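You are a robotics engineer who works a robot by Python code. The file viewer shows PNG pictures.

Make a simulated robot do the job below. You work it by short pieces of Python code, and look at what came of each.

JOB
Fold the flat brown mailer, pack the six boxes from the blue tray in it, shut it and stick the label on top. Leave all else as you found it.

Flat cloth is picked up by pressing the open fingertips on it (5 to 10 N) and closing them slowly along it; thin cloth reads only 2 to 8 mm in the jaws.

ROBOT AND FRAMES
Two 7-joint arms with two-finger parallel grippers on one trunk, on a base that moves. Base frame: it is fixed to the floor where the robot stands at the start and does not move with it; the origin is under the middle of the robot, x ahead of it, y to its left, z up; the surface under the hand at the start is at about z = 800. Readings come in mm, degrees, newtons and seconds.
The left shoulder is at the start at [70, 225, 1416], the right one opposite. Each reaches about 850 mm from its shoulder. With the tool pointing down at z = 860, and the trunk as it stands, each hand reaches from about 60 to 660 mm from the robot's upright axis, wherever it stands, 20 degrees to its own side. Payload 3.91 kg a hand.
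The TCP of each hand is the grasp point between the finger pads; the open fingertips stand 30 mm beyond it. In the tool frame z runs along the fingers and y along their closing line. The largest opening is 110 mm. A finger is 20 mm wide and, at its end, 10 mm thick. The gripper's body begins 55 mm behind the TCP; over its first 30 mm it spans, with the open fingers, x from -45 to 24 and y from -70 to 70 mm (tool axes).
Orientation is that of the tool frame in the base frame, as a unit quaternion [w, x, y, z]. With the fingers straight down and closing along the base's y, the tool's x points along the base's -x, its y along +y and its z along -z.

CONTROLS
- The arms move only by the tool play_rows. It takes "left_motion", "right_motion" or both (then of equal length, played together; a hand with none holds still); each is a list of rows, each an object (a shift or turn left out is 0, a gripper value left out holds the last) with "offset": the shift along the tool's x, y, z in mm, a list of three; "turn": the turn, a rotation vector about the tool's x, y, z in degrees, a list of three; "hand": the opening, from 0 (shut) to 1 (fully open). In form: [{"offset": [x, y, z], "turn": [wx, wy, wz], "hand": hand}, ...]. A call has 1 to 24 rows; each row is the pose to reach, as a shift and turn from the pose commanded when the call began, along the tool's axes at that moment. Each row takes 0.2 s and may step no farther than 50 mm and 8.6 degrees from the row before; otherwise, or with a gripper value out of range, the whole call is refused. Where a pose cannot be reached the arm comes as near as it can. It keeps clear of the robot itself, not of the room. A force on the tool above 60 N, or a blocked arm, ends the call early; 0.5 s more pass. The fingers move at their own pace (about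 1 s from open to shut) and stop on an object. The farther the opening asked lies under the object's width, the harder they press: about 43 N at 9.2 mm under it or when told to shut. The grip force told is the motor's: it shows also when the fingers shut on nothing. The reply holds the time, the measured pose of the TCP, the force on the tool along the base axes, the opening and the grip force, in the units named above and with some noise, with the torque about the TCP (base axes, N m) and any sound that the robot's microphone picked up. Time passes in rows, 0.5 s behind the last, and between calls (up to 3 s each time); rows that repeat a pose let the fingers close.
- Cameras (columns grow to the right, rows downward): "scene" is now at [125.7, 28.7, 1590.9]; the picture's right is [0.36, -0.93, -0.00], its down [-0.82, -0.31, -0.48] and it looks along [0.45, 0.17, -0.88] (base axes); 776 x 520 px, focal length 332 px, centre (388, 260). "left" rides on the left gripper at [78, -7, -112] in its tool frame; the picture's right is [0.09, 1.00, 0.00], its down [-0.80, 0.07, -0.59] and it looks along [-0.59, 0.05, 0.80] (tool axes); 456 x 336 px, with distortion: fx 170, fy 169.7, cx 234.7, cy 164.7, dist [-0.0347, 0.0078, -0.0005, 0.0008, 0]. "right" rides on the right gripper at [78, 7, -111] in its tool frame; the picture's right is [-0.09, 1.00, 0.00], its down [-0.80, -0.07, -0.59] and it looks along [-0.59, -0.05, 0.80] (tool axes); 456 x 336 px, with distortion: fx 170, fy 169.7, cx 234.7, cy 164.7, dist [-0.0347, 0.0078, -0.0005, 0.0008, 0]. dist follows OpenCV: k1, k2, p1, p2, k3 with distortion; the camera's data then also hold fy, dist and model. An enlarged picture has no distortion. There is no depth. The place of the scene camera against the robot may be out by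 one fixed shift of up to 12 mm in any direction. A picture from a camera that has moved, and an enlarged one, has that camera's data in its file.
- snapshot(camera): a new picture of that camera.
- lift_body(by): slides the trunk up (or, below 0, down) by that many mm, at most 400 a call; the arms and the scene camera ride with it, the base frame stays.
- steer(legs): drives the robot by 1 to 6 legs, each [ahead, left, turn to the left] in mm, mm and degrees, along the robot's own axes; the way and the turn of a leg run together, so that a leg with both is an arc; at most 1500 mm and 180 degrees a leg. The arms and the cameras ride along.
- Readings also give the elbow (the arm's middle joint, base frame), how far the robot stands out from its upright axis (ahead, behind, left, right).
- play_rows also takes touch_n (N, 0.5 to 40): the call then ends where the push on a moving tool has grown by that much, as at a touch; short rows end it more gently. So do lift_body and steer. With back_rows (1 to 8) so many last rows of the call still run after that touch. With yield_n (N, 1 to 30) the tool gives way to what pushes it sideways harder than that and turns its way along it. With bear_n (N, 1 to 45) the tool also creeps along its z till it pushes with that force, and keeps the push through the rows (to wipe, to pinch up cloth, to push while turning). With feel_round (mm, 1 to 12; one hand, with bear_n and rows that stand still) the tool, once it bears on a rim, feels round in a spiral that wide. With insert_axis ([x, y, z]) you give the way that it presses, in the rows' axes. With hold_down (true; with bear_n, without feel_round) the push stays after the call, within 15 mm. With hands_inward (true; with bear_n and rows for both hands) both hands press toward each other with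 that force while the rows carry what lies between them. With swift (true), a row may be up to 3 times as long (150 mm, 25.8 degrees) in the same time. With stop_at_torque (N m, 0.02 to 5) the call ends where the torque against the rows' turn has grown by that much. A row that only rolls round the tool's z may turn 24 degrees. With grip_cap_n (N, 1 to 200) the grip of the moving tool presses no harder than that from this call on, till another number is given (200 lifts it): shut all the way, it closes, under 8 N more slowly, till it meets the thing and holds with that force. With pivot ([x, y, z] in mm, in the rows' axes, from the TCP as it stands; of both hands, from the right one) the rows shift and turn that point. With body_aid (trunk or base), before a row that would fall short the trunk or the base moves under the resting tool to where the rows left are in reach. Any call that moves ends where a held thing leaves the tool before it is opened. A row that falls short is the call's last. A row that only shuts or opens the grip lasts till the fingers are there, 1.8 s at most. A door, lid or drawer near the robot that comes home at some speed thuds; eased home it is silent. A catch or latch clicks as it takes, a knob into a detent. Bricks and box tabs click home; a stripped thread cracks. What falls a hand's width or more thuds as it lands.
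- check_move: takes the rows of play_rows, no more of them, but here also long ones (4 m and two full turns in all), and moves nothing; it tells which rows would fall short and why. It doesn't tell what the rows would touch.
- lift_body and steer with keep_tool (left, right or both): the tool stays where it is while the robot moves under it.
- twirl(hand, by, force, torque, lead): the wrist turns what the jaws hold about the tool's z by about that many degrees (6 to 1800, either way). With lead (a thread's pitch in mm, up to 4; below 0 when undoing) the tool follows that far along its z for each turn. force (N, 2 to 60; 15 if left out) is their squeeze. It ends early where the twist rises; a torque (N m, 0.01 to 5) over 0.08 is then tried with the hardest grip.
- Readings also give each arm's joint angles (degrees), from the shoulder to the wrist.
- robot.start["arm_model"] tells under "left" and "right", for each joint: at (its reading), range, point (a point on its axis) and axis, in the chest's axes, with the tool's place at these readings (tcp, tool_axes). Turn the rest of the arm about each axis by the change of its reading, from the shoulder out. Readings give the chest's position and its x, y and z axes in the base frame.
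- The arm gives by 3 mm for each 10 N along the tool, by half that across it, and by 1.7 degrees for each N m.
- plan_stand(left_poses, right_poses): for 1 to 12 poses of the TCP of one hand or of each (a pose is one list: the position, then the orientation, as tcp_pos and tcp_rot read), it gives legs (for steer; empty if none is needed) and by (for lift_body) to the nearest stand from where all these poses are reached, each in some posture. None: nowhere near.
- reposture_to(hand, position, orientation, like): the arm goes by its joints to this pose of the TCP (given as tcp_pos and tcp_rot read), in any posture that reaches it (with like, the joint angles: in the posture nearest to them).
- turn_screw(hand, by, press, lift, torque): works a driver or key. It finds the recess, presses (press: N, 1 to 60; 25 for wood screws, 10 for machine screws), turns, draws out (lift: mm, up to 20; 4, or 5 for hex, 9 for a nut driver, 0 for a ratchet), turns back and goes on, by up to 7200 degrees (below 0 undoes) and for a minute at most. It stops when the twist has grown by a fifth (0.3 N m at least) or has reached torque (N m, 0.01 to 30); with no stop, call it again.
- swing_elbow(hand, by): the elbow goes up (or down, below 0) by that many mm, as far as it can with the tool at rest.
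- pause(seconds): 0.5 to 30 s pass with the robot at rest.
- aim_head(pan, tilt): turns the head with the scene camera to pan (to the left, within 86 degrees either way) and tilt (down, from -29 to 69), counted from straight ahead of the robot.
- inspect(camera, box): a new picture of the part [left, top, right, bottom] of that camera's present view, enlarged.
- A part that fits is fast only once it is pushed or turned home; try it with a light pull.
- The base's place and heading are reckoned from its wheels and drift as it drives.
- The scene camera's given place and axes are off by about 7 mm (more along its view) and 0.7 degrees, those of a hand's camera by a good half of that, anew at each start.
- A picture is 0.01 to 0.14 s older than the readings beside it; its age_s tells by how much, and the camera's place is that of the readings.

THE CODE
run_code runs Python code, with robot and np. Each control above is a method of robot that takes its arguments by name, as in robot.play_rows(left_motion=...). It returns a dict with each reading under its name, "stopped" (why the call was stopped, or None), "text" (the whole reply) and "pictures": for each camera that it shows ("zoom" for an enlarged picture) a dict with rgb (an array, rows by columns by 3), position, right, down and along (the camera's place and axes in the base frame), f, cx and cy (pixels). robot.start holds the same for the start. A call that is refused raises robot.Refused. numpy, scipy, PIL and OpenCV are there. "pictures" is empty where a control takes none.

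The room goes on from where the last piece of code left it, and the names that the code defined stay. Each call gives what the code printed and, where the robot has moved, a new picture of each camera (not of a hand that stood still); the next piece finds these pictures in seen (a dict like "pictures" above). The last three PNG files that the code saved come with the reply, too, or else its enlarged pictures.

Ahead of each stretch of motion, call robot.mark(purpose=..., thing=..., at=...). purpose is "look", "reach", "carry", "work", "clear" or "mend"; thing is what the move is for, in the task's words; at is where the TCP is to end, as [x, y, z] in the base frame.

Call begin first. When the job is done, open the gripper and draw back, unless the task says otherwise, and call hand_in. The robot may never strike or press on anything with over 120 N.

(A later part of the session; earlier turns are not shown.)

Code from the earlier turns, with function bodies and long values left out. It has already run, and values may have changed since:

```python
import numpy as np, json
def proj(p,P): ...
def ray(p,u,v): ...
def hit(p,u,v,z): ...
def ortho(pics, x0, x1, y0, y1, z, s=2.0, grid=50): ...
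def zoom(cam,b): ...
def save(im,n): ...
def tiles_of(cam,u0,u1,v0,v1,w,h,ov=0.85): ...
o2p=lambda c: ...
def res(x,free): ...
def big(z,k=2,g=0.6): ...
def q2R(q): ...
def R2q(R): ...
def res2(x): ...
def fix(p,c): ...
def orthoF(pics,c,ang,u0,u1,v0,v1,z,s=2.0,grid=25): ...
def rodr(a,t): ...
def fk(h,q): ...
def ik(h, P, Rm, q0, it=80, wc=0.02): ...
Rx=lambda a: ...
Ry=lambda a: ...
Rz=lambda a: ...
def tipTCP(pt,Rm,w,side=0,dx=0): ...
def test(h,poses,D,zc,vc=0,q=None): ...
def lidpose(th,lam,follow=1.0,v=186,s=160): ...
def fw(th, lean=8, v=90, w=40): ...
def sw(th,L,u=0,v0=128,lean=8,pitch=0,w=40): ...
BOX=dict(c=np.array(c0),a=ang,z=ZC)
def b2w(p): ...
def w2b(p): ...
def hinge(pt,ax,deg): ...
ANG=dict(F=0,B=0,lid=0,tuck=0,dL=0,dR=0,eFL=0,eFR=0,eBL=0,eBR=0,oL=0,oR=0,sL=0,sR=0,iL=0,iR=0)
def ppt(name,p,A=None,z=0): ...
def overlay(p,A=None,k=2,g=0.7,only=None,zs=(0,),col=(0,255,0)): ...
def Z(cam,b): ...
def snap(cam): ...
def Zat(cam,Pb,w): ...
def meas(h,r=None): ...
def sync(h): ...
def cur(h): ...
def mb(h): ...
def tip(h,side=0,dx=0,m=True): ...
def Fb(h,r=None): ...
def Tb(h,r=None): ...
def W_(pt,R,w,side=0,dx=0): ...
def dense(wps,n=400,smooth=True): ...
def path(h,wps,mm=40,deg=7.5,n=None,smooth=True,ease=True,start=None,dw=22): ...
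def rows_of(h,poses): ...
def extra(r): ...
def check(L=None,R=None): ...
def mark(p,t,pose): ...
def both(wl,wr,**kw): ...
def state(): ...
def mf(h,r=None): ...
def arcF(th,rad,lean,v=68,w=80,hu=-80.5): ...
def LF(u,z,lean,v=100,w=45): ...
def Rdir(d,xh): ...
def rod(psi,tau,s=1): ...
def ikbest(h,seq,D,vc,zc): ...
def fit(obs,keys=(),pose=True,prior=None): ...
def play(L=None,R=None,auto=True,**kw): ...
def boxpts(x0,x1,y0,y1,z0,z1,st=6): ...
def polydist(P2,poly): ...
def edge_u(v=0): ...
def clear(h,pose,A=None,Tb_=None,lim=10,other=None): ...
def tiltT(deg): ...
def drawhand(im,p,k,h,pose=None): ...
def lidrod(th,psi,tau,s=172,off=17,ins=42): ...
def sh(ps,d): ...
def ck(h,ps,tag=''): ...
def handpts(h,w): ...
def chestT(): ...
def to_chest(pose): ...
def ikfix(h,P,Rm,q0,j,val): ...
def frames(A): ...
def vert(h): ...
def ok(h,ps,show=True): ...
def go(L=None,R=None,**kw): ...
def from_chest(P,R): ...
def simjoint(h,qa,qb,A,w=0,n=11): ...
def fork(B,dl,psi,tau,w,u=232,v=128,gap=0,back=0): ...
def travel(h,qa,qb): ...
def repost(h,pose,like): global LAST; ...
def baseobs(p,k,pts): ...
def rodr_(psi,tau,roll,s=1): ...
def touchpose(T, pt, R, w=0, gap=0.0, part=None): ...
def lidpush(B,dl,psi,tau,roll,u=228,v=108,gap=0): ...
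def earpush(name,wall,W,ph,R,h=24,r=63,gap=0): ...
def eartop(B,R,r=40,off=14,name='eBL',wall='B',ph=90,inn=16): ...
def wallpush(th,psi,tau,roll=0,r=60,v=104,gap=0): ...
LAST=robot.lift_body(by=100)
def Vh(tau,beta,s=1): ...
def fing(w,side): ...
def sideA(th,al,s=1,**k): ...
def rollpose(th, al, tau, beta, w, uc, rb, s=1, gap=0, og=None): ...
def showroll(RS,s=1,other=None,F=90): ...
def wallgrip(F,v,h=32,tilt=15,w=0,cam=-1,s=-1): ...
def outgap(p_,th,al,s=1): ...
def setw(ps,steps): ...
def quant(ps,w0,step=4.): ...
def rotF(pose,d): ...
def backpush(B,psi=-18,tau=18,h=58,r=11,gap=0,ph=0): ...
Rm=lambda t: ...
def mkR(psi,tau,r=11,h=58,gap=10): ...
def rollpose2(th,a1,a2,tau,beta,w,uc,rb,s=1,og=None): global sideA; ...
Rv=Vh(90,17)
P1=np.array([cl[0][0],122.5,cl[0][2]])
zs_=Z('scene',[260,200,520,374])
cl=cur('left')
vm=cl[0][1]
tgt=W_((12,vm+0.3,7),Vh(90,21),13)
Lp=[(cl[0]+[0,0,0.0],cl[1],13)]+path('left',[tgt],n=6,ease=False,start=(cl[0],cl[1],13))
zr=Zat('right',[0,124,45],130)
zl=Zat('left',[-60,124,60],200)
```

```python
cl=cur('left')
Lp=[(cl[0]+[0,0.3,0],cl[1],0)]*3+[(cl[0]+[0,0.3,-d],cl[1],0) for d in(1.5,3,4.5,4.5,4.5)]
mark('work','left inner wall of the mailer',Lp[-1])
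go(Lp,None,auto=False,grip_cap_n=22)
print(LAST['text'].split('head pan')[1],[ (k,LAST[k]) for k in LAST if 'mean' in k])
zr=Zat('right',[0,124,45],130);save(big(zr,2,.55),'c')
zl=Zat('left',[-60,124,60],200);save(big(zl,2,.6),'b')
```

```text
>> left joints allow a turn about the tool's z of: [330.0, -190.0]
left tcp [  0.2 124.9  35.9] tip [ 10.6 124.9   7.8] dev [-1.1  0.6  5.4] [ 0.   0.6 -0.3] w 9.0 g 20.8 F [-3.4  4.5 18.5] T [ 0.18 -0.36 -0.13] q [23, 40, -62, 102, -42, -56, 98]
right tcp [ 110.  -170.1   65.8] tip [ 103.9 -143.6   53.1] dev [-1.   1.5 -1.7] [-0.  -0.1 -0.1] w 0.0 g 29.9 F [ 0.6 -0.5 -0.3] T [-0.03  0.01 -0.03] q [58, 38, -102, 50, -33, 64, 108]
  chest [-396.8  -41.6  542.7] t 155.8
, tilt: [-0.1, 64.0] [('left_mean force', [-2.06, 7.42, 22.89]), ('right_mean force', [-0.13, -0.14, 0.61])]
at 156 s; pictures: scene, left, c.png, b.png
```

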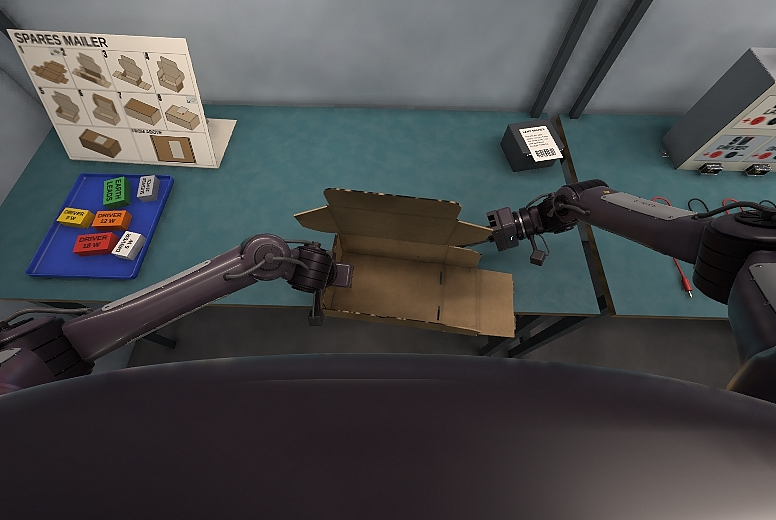

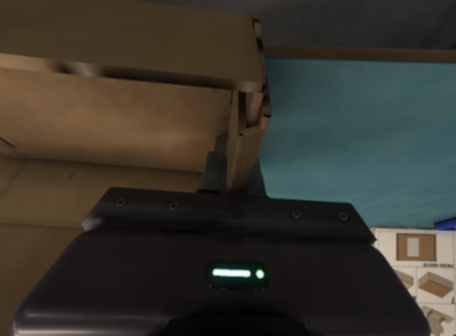

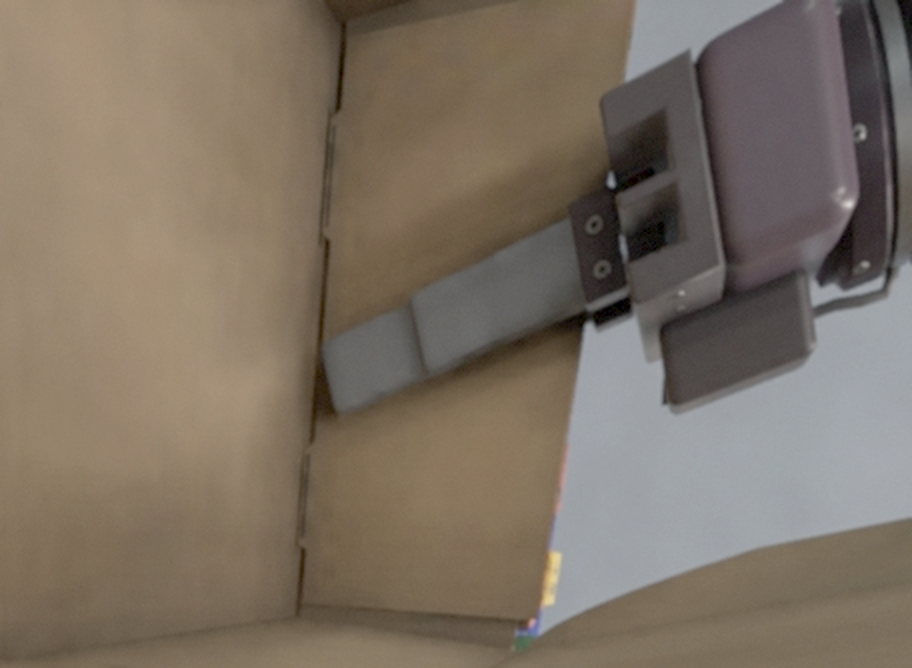

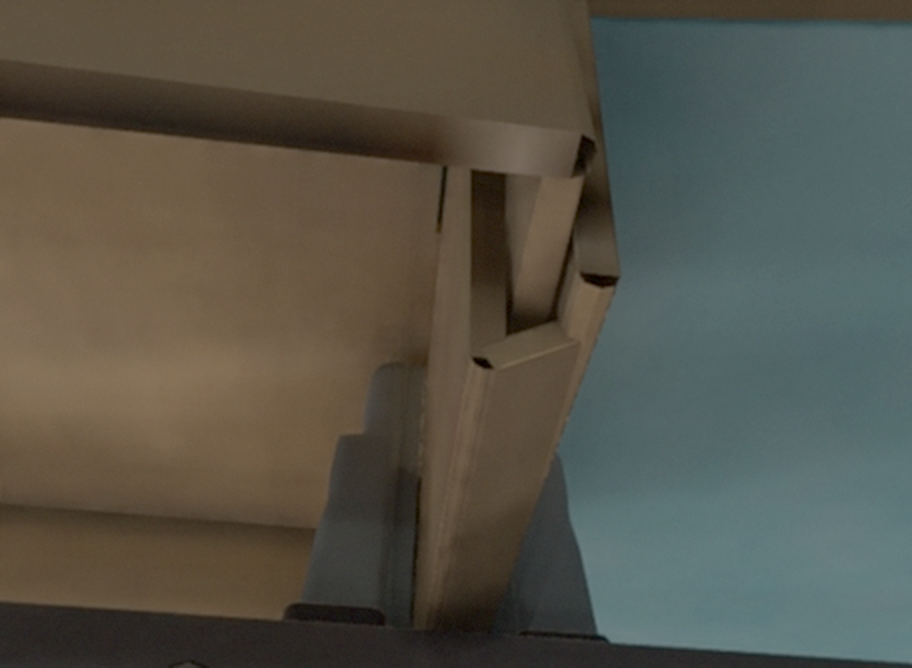

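```python
zr=Zat('right',[-43,121,2],50);save(big(zr,2,.5),'c')
zr2=Zat('right',[70,121,60],60);save(big(zr2,2,.5),'a')
zl=Zat('left',[-78,124,70],80);save(overlay(zl,ANG,2,zs=(0,-3),only=('oL','sL','iL','F','eFL')),'b')
```

```text
at 156 s; pictures: c.png, a.png, b.png
```

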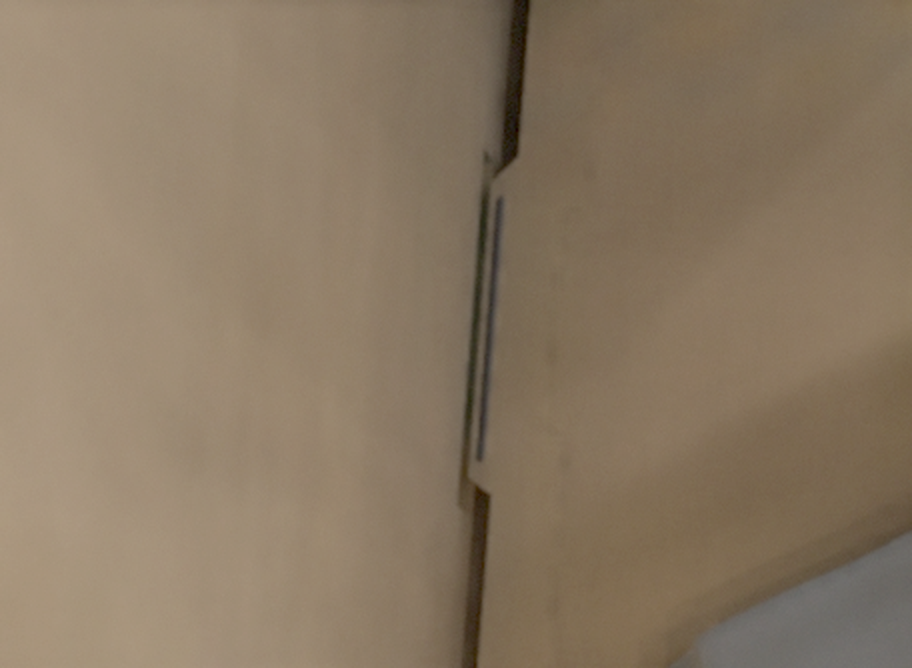

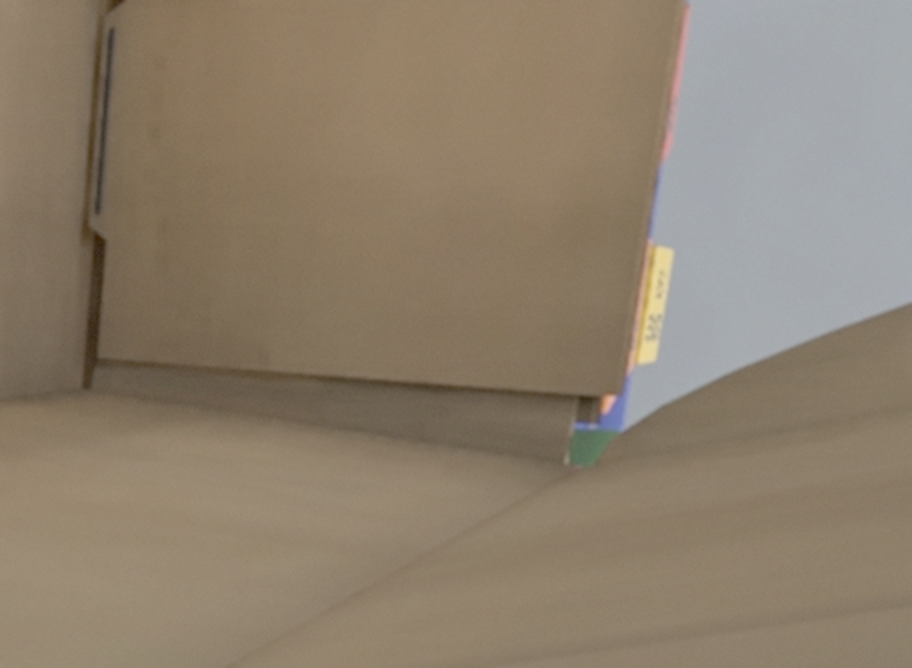

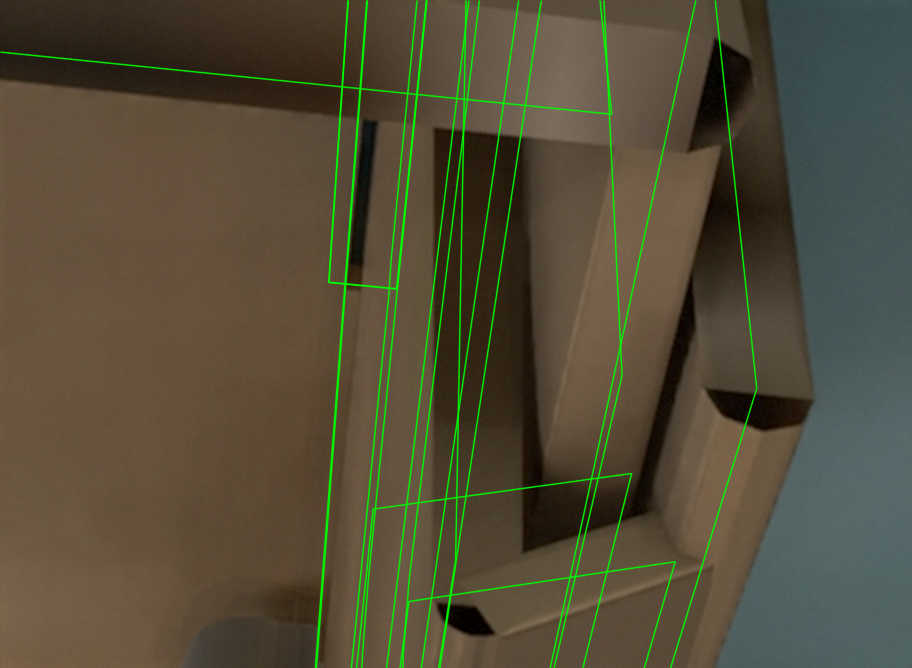

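```python
zs_=Z('scene',[260,200,520,374]);save(overlay(zs_,ANG,2),'d')
sync('right')
ESR=[(8,-8,26,44,58),(25,-3,28,38,63),(48,0,30,34,63),(72,3,30,32,63),(96,8,30,30,63),(120,14,31,28,63),(143,18,32,27,63),(162,21,33,27,63)]
es=[earpush('eBR','B',83.5,ph,rodr_(ps,ta,0,-1),h=h,r=r) for ph,ps,ta,h,r in ESR]
print([clear('right',p_,dict(ANG,eBR=a[0]),lim=10) for a,p_ in zip(ESR,es)])
Rp=path('right',es,mm=17,deg=6)
mark('work','right back ear of the mailer',Rp[-1])
go(None,Rp,auto=False)
ANG['eBR']=162
zs_=Z('scene',[260,200,520,374]);save(overlay(zs_,ANG,2),'a')
pR=snap('right');save(overlay(pR,ANG,3),'c')
```

```text
['f+/eBR:0 f-/eBR:2', 'f+/eBR:-0 f-/eBR:3', 'f+/eBR:-0 f-/eBR:4', 'f+/eBR:0 f-/eBR:5', 'f+/eBR:0 f-/eBR:5', 'f+/eBR:0 f-/eBR:4', 'f+/eBR:-0 f-/eBR:4', 'f+/eBR:-0 f-/eBR:3 body/dR:10']
  >> right joints allow a turn about the tool's z of: [100.0, -330.0]
left tcp [  0.8 124.2  36.1] tip [ 11.3 124.1   8. ] dev [-0.5 -0.1  5.6] [-0.1  0.6 -0.2] w 8.9 g 21.5 F [-1.6  3.  16.2] T [ 0.31 -0.42 -0.1 ] q [23, 40, -62, 101, -41, -56, 98]
right tcp [ 46.1 -93.7  47.9] tip [ 55.  -70.1  31.6] dev [ 1.  -0.8  2.8] [0.1 0.1 0.1] w 0.0 g 29.4 F [-1.1  0.2  0.9] T [ 0.05 -0.02  0.03] q [28, 52, -78, 92, -8, 9, 129]
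  chest [-399.4  -43.6  544. ] t 159.9
at 160 s; pictures: scene, right, d.png, a.png, c.png
```

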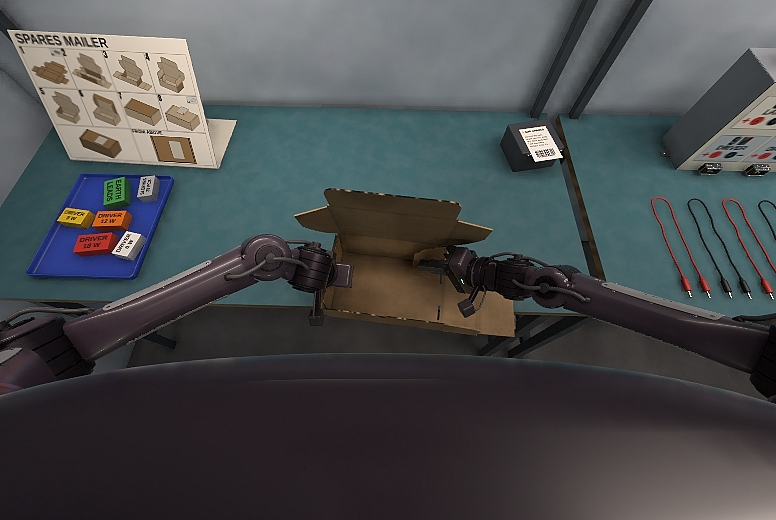

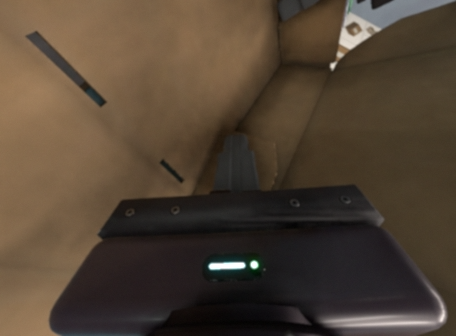

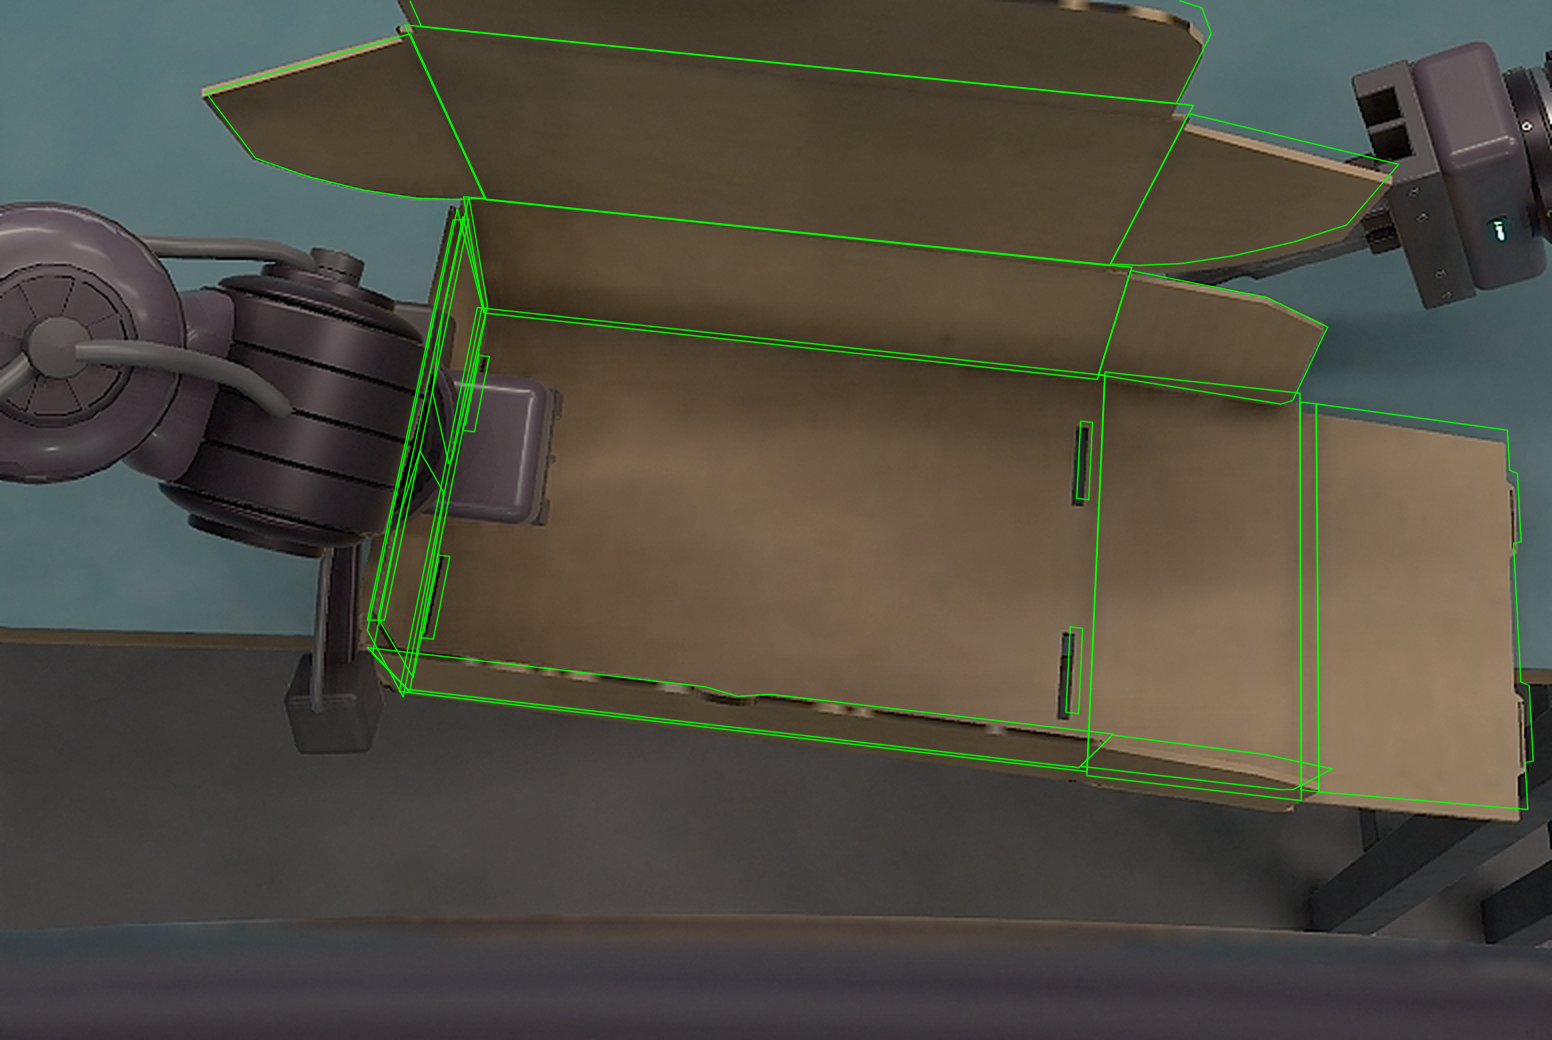

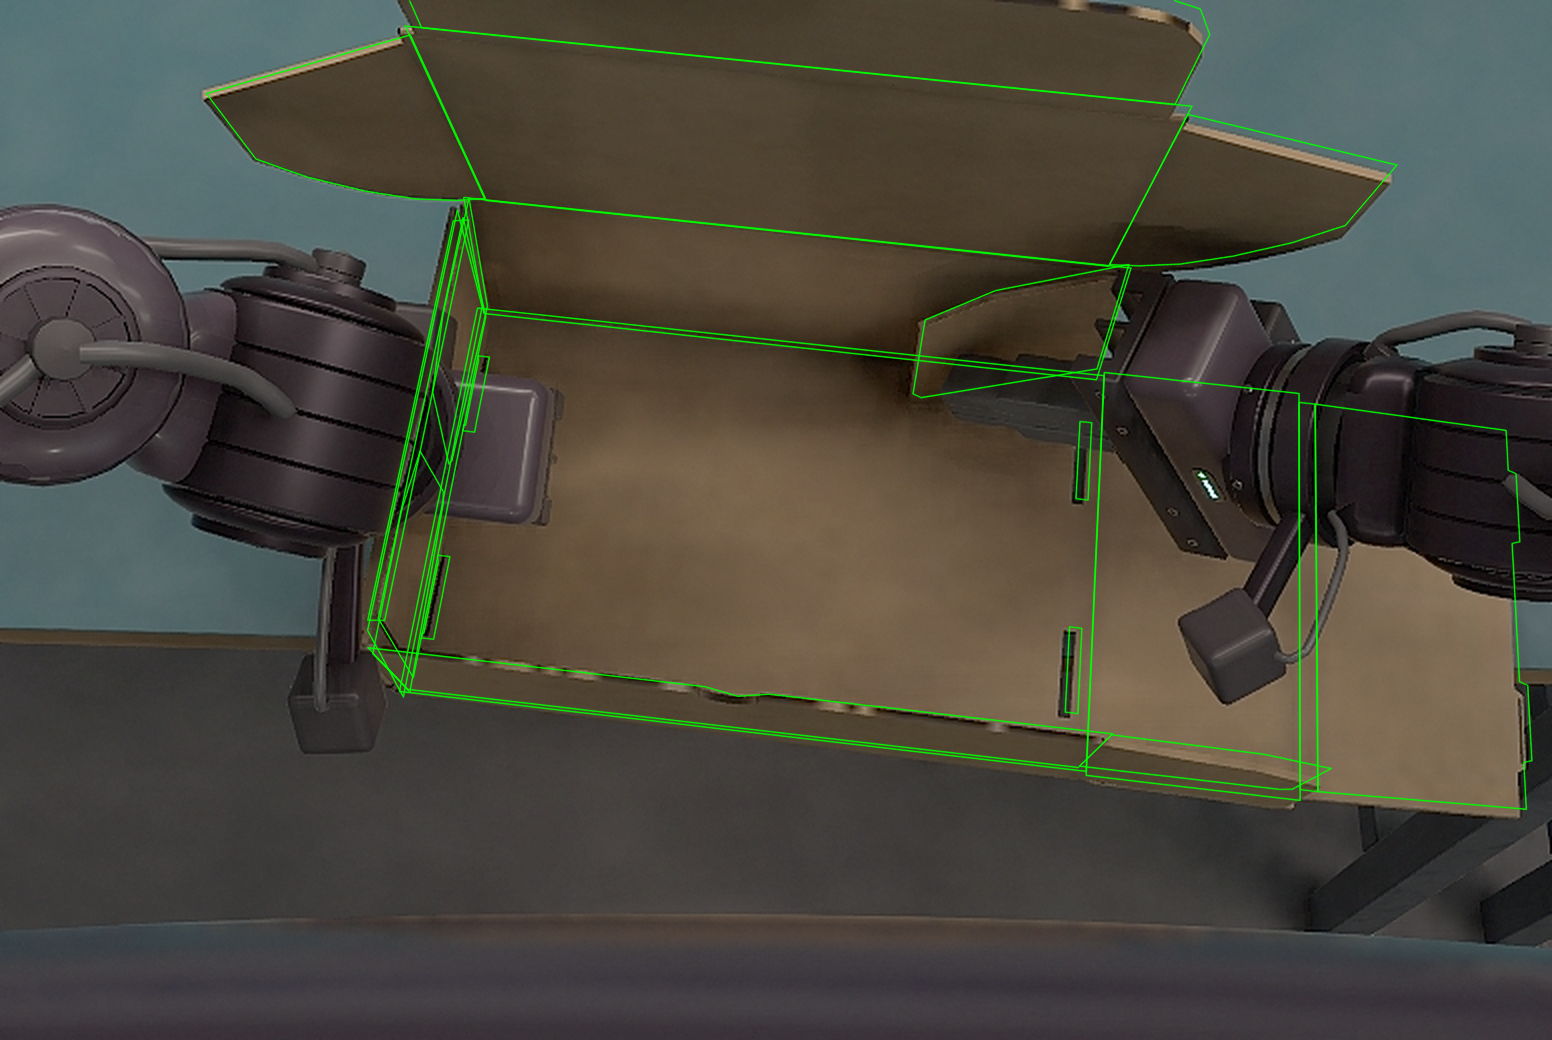

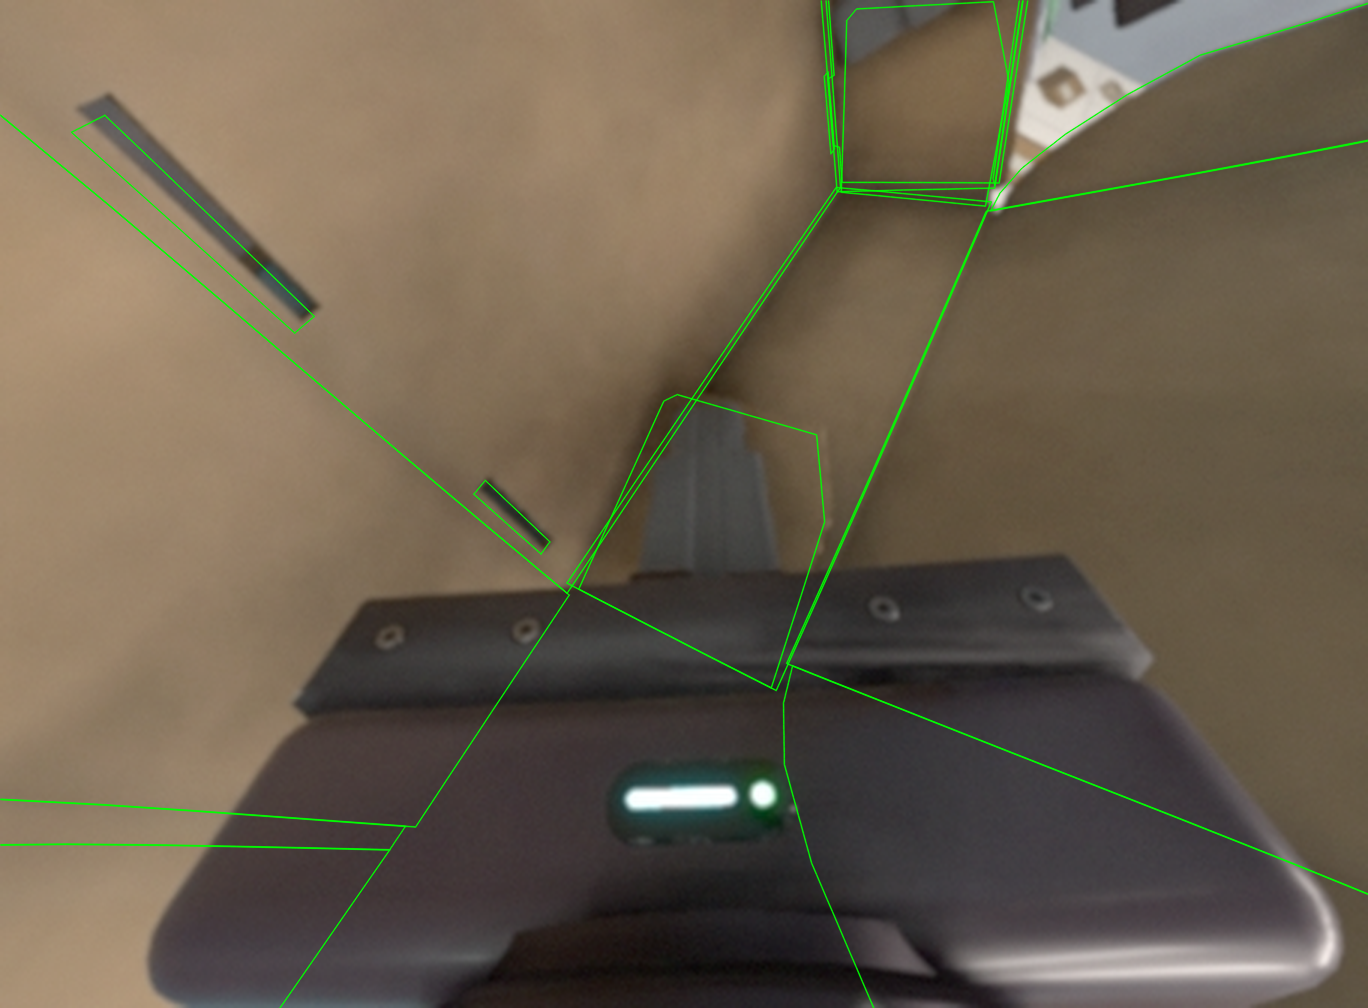

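```python
ob=baseobs(zs_,2,[((1082,426),'base',(60,-122)),((1078,503),'base',(26.5,-122)),((1070,631),'base',(-26.5,-122)),((1064,717),'base',(-60,-122)),((1519,816),'iR',(-76.5,-289.5,0)),((484,199),'lid',(160,117.5,0)),((1108,268),'lid',(160,-117.5,0)),((204,96),'dL',(289,186.3,0)),((1390,182),'dR',(289,-186.3,0)),((730,699),'F',(-149,0,-1.5)),((1104,738),'F',(-160,-125.7,-1.5))])
fit(ob,('B','lid','F'),pose=True)
sync('right')
RT=rodr_(14,12,0,-1)
def toppose(wall,W,ph,R,off=0,inn=27,r=50,du=0):
    name='e'+wall+'R';a=1 if wall=='B' else -1
    c=ppt(name,[(a*154.6,-(125.7+r),-1.5)],dict(ANG,**{wall:W,name:ph}))[0]
    return W_(c+R[:,2]*inn+R[:,1]*(14+off)*np.sign(R[2,1])+[du,0,0],R,0)
wps=[earpush('eBR','B',84,128,rodr_(15,30,0,-1),h=34,r=62),earpush('eBR','B',84,98,rodr_(12,24,0,-1),h=50,r=58,gap=1),earpush('eBR','B',84,80,rodr_(13,17,0,-1),h=70,r=54,gap=5),W_((33,-146,97),RT,0),toppose('B',84,85,RT,off=8)]
Rp=path('right',wps,mm=20,deg=6)
for p_ in Rp:print((p_[0]+p_[1][:,2]*30).round(0),clear('right',p_,dict(ANG,eBR=84),lim=12))
mark('reach','right back ear of the mailer',Rp[-1])
go(None,Rp,auto=False);sync('right')
ANG['eBR']=85
zs_=Z('scene',[260,200,520,374]);save(drawhand(overlay(zs_,ANG,2),zs_,2,'right'),'a')
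pR=snap('right');save(overlay(pR,ANG,3),'c')
```

```text
shift [-0.3  1.8 -0.6] {'B': np.float64(83.3), 'lid': np.float64(19.8), 'F': np.float64(84.3)} res [0.2, -0.2, -0.1, -0.1, -0.0, 0.0, 0.2, -0.3, 0.2, 0.6, -0.1, -0.6, -0.7, 0.4, -0.5, 0.6, 0.9, -0.6, -0.2, -0.4, -0.0, 0.3]
[ 48. -76.  32.] f+/eBR:-1 f-/eBR:-1 body/eBR:10
[ 33. -89.  36.] f+/eBR:-1 f-/eBR:-1
[  30. -106.   43.] f+/eBR:-1 f-/eBR:-1
[  29. -123.   53.] f+/eBR:-1 f-/eBR:-1
[  33. -139.   63.] f+/eBR:0 f-/eBR:3
[  38. -148.   78.] 
[  33. -146.   97.] 
[  38. -127.   96.] f-/eBR:9
[  44. -109.   94.] f-/eBR:7
[  47. -100.   92.] f-/eBR:7 body/dR:7
  >> right joints allow a turn about the tool's z of: [90.0, -330.0]
left tcp [-1.000e-01  1.221e+02  3.580e+01] tip [ 10.3 122.1   7.6] dev [-0.3 -0.4  5.3] [-0.2  0.8 -0.4] w 8.8 g 20.2 F [-1.7  3.4 17.4] T [ 0.15  0.16 -0.16] q [23, 40, -62, 101, -41, -56, 98]
right tcp [  40.3 -128.8   95.9] tip [  47.5 -100.3   89.7] dev [ 0.3 -0.3 -2.6] [-0.  -0.3 -0.3] w 0.0 g 30.2 F [ 0.1 -0.3  0. ] T [-0.01 -0.01 -0.02] q [23, 57, -74, 88, 2, 38, 128]
  chest [-397.9  -50.   543.7] t 162.3
at 162 s; pictures: scene, right, a.png, c.png
```

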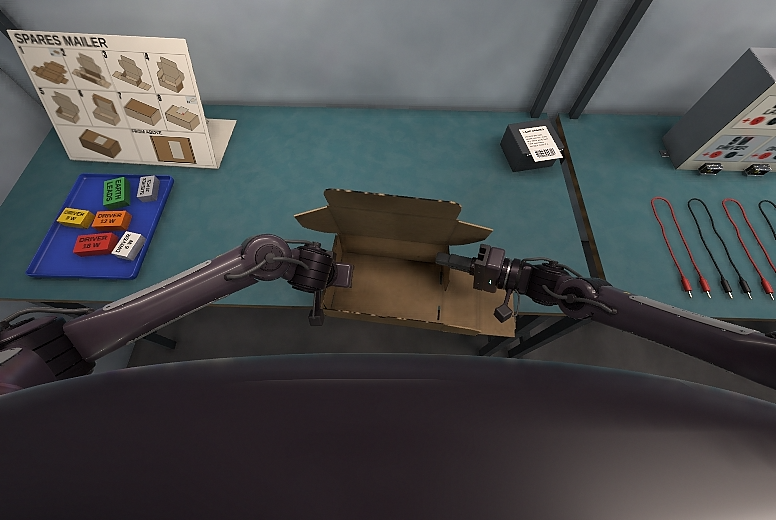

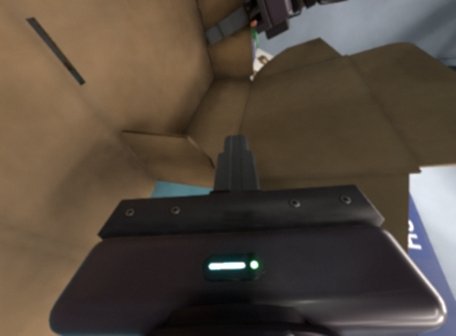

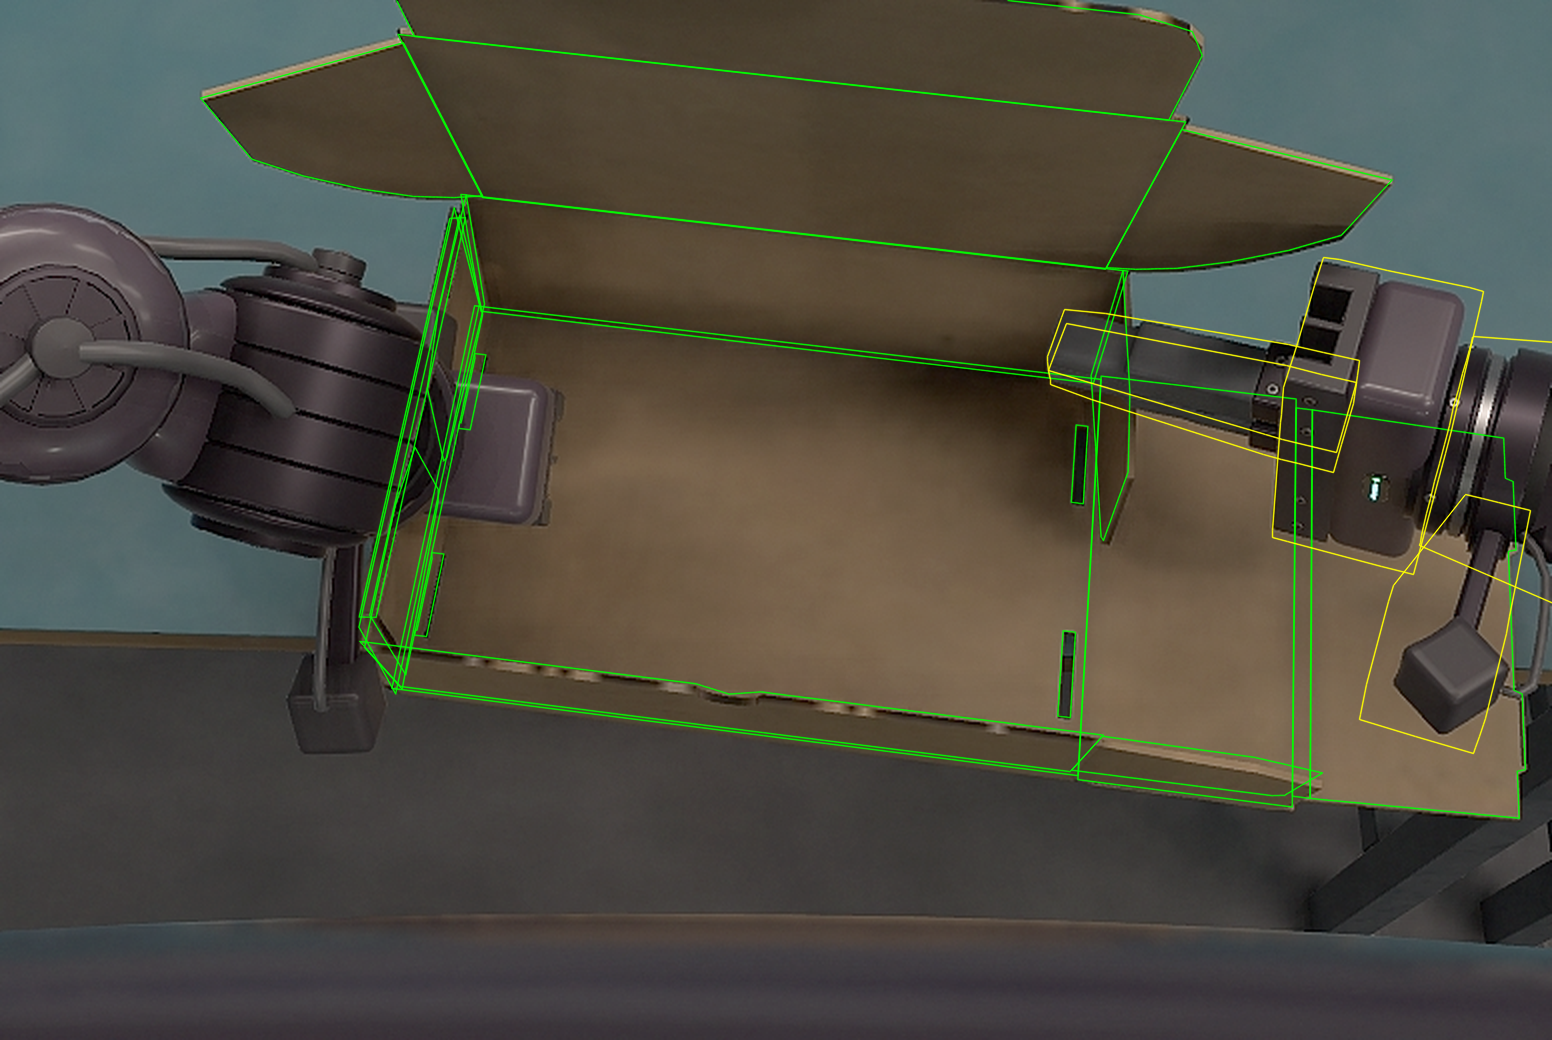

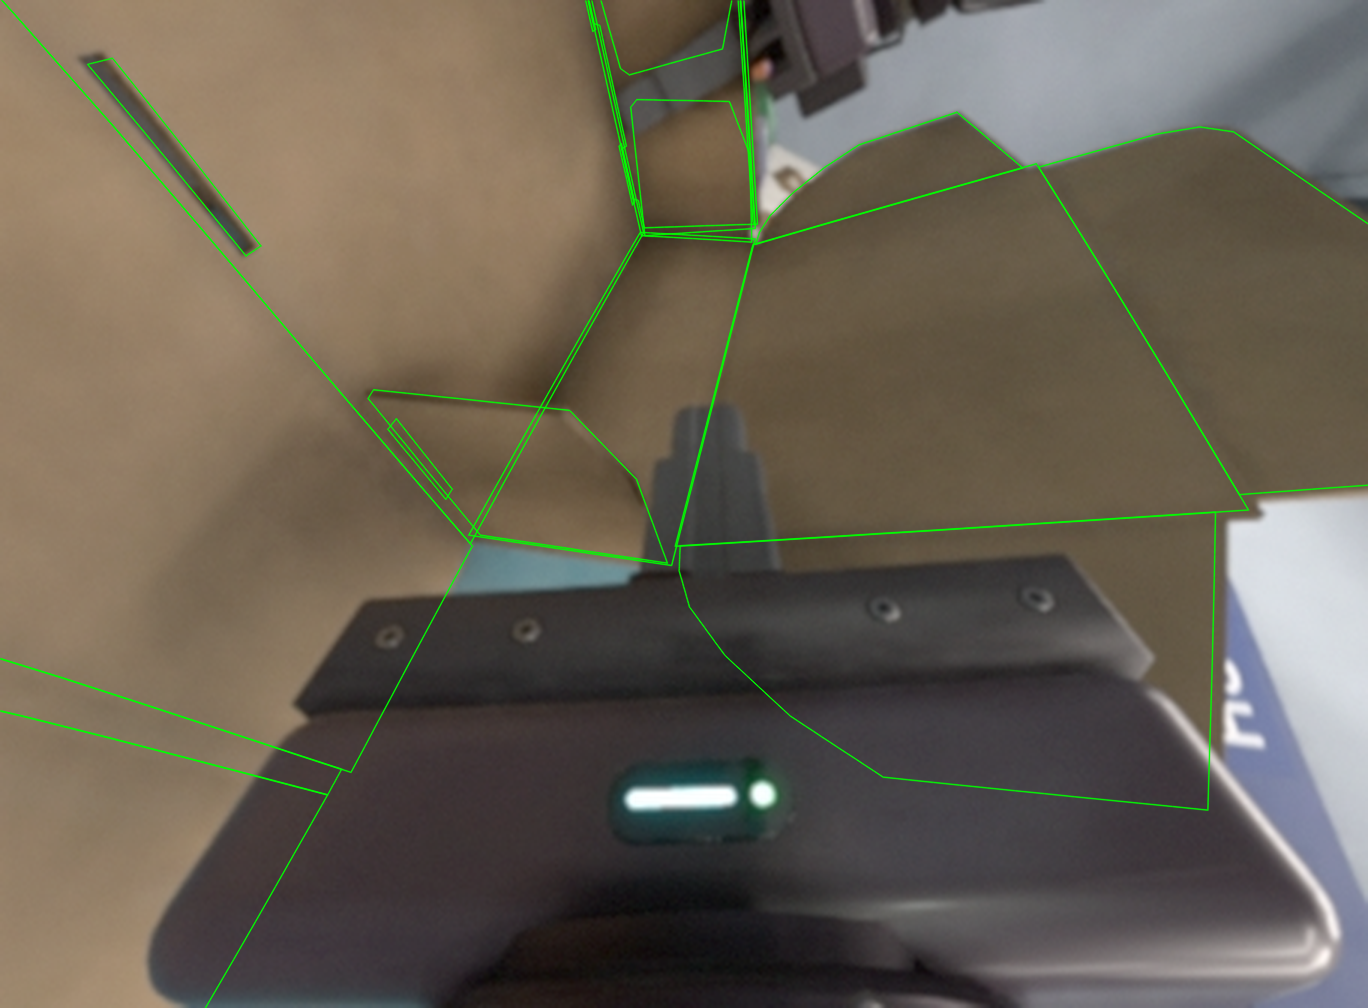

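```python
cr=cur('right');cl=cur('left')
Rp=[(cr[0]+[du,0,dz],cr[1],0) for du,dz in[(0,-4),(-1,-8),(-3,-11),(-6,-13.5),(-9,-15.5),(-12,-17),(-14,-18),(-14,-18)]]
Lp=[(cl[0],cl[1],0)]*len(Rp)
mark('work','back wall of the mailer',Rp[-1])
go(Lp,Rp,auto=False,grip_cap_n=11)
print(LAST['text'].split('head pan')[1])
ANG['B']=89
zs_=Z('scene',[260,200,520,374]);save(overlay(zs_,ANG,2),'a')
pR=snap('right');save(overlay(pR,ANG,3),'c')
```

```text
>> left joints allow a turn about the tool's z of: [330.0, -190.0] | right joints allow a turn about the tool's z of: [100.0, -330.0]
left tcp [  0.6 122.   35.9] tip [ 11.  122.1   7.8] dev [ 0.4 -0.5  5.4] [ 0.   0.7 -0.1] w 8.9 g 14.1 F [-3.3  3.9 17.8] T [ 0.02 -0.27 -0.24] q [23, 40, -61, 101, -42, -56, 98]
right tcp [  31.8 -127.6   84.2] tip [ 39.2 -99.2  78.1] dev [5.5 1.2 6.3] [ 0.1 -0.7 -0.1] w 0.0 g 28.9 F [ 5.5  0.  12.3] T [-0.02 -0.13  0.02] q [22, 56, -75, 86, 3, 39, 126]
  chest [-396.3  -48.4  543.5] t 164.2
, tilt: [-0.1, 64.0]
at 164 s; pictures: scene, right, a.png, c.png
```

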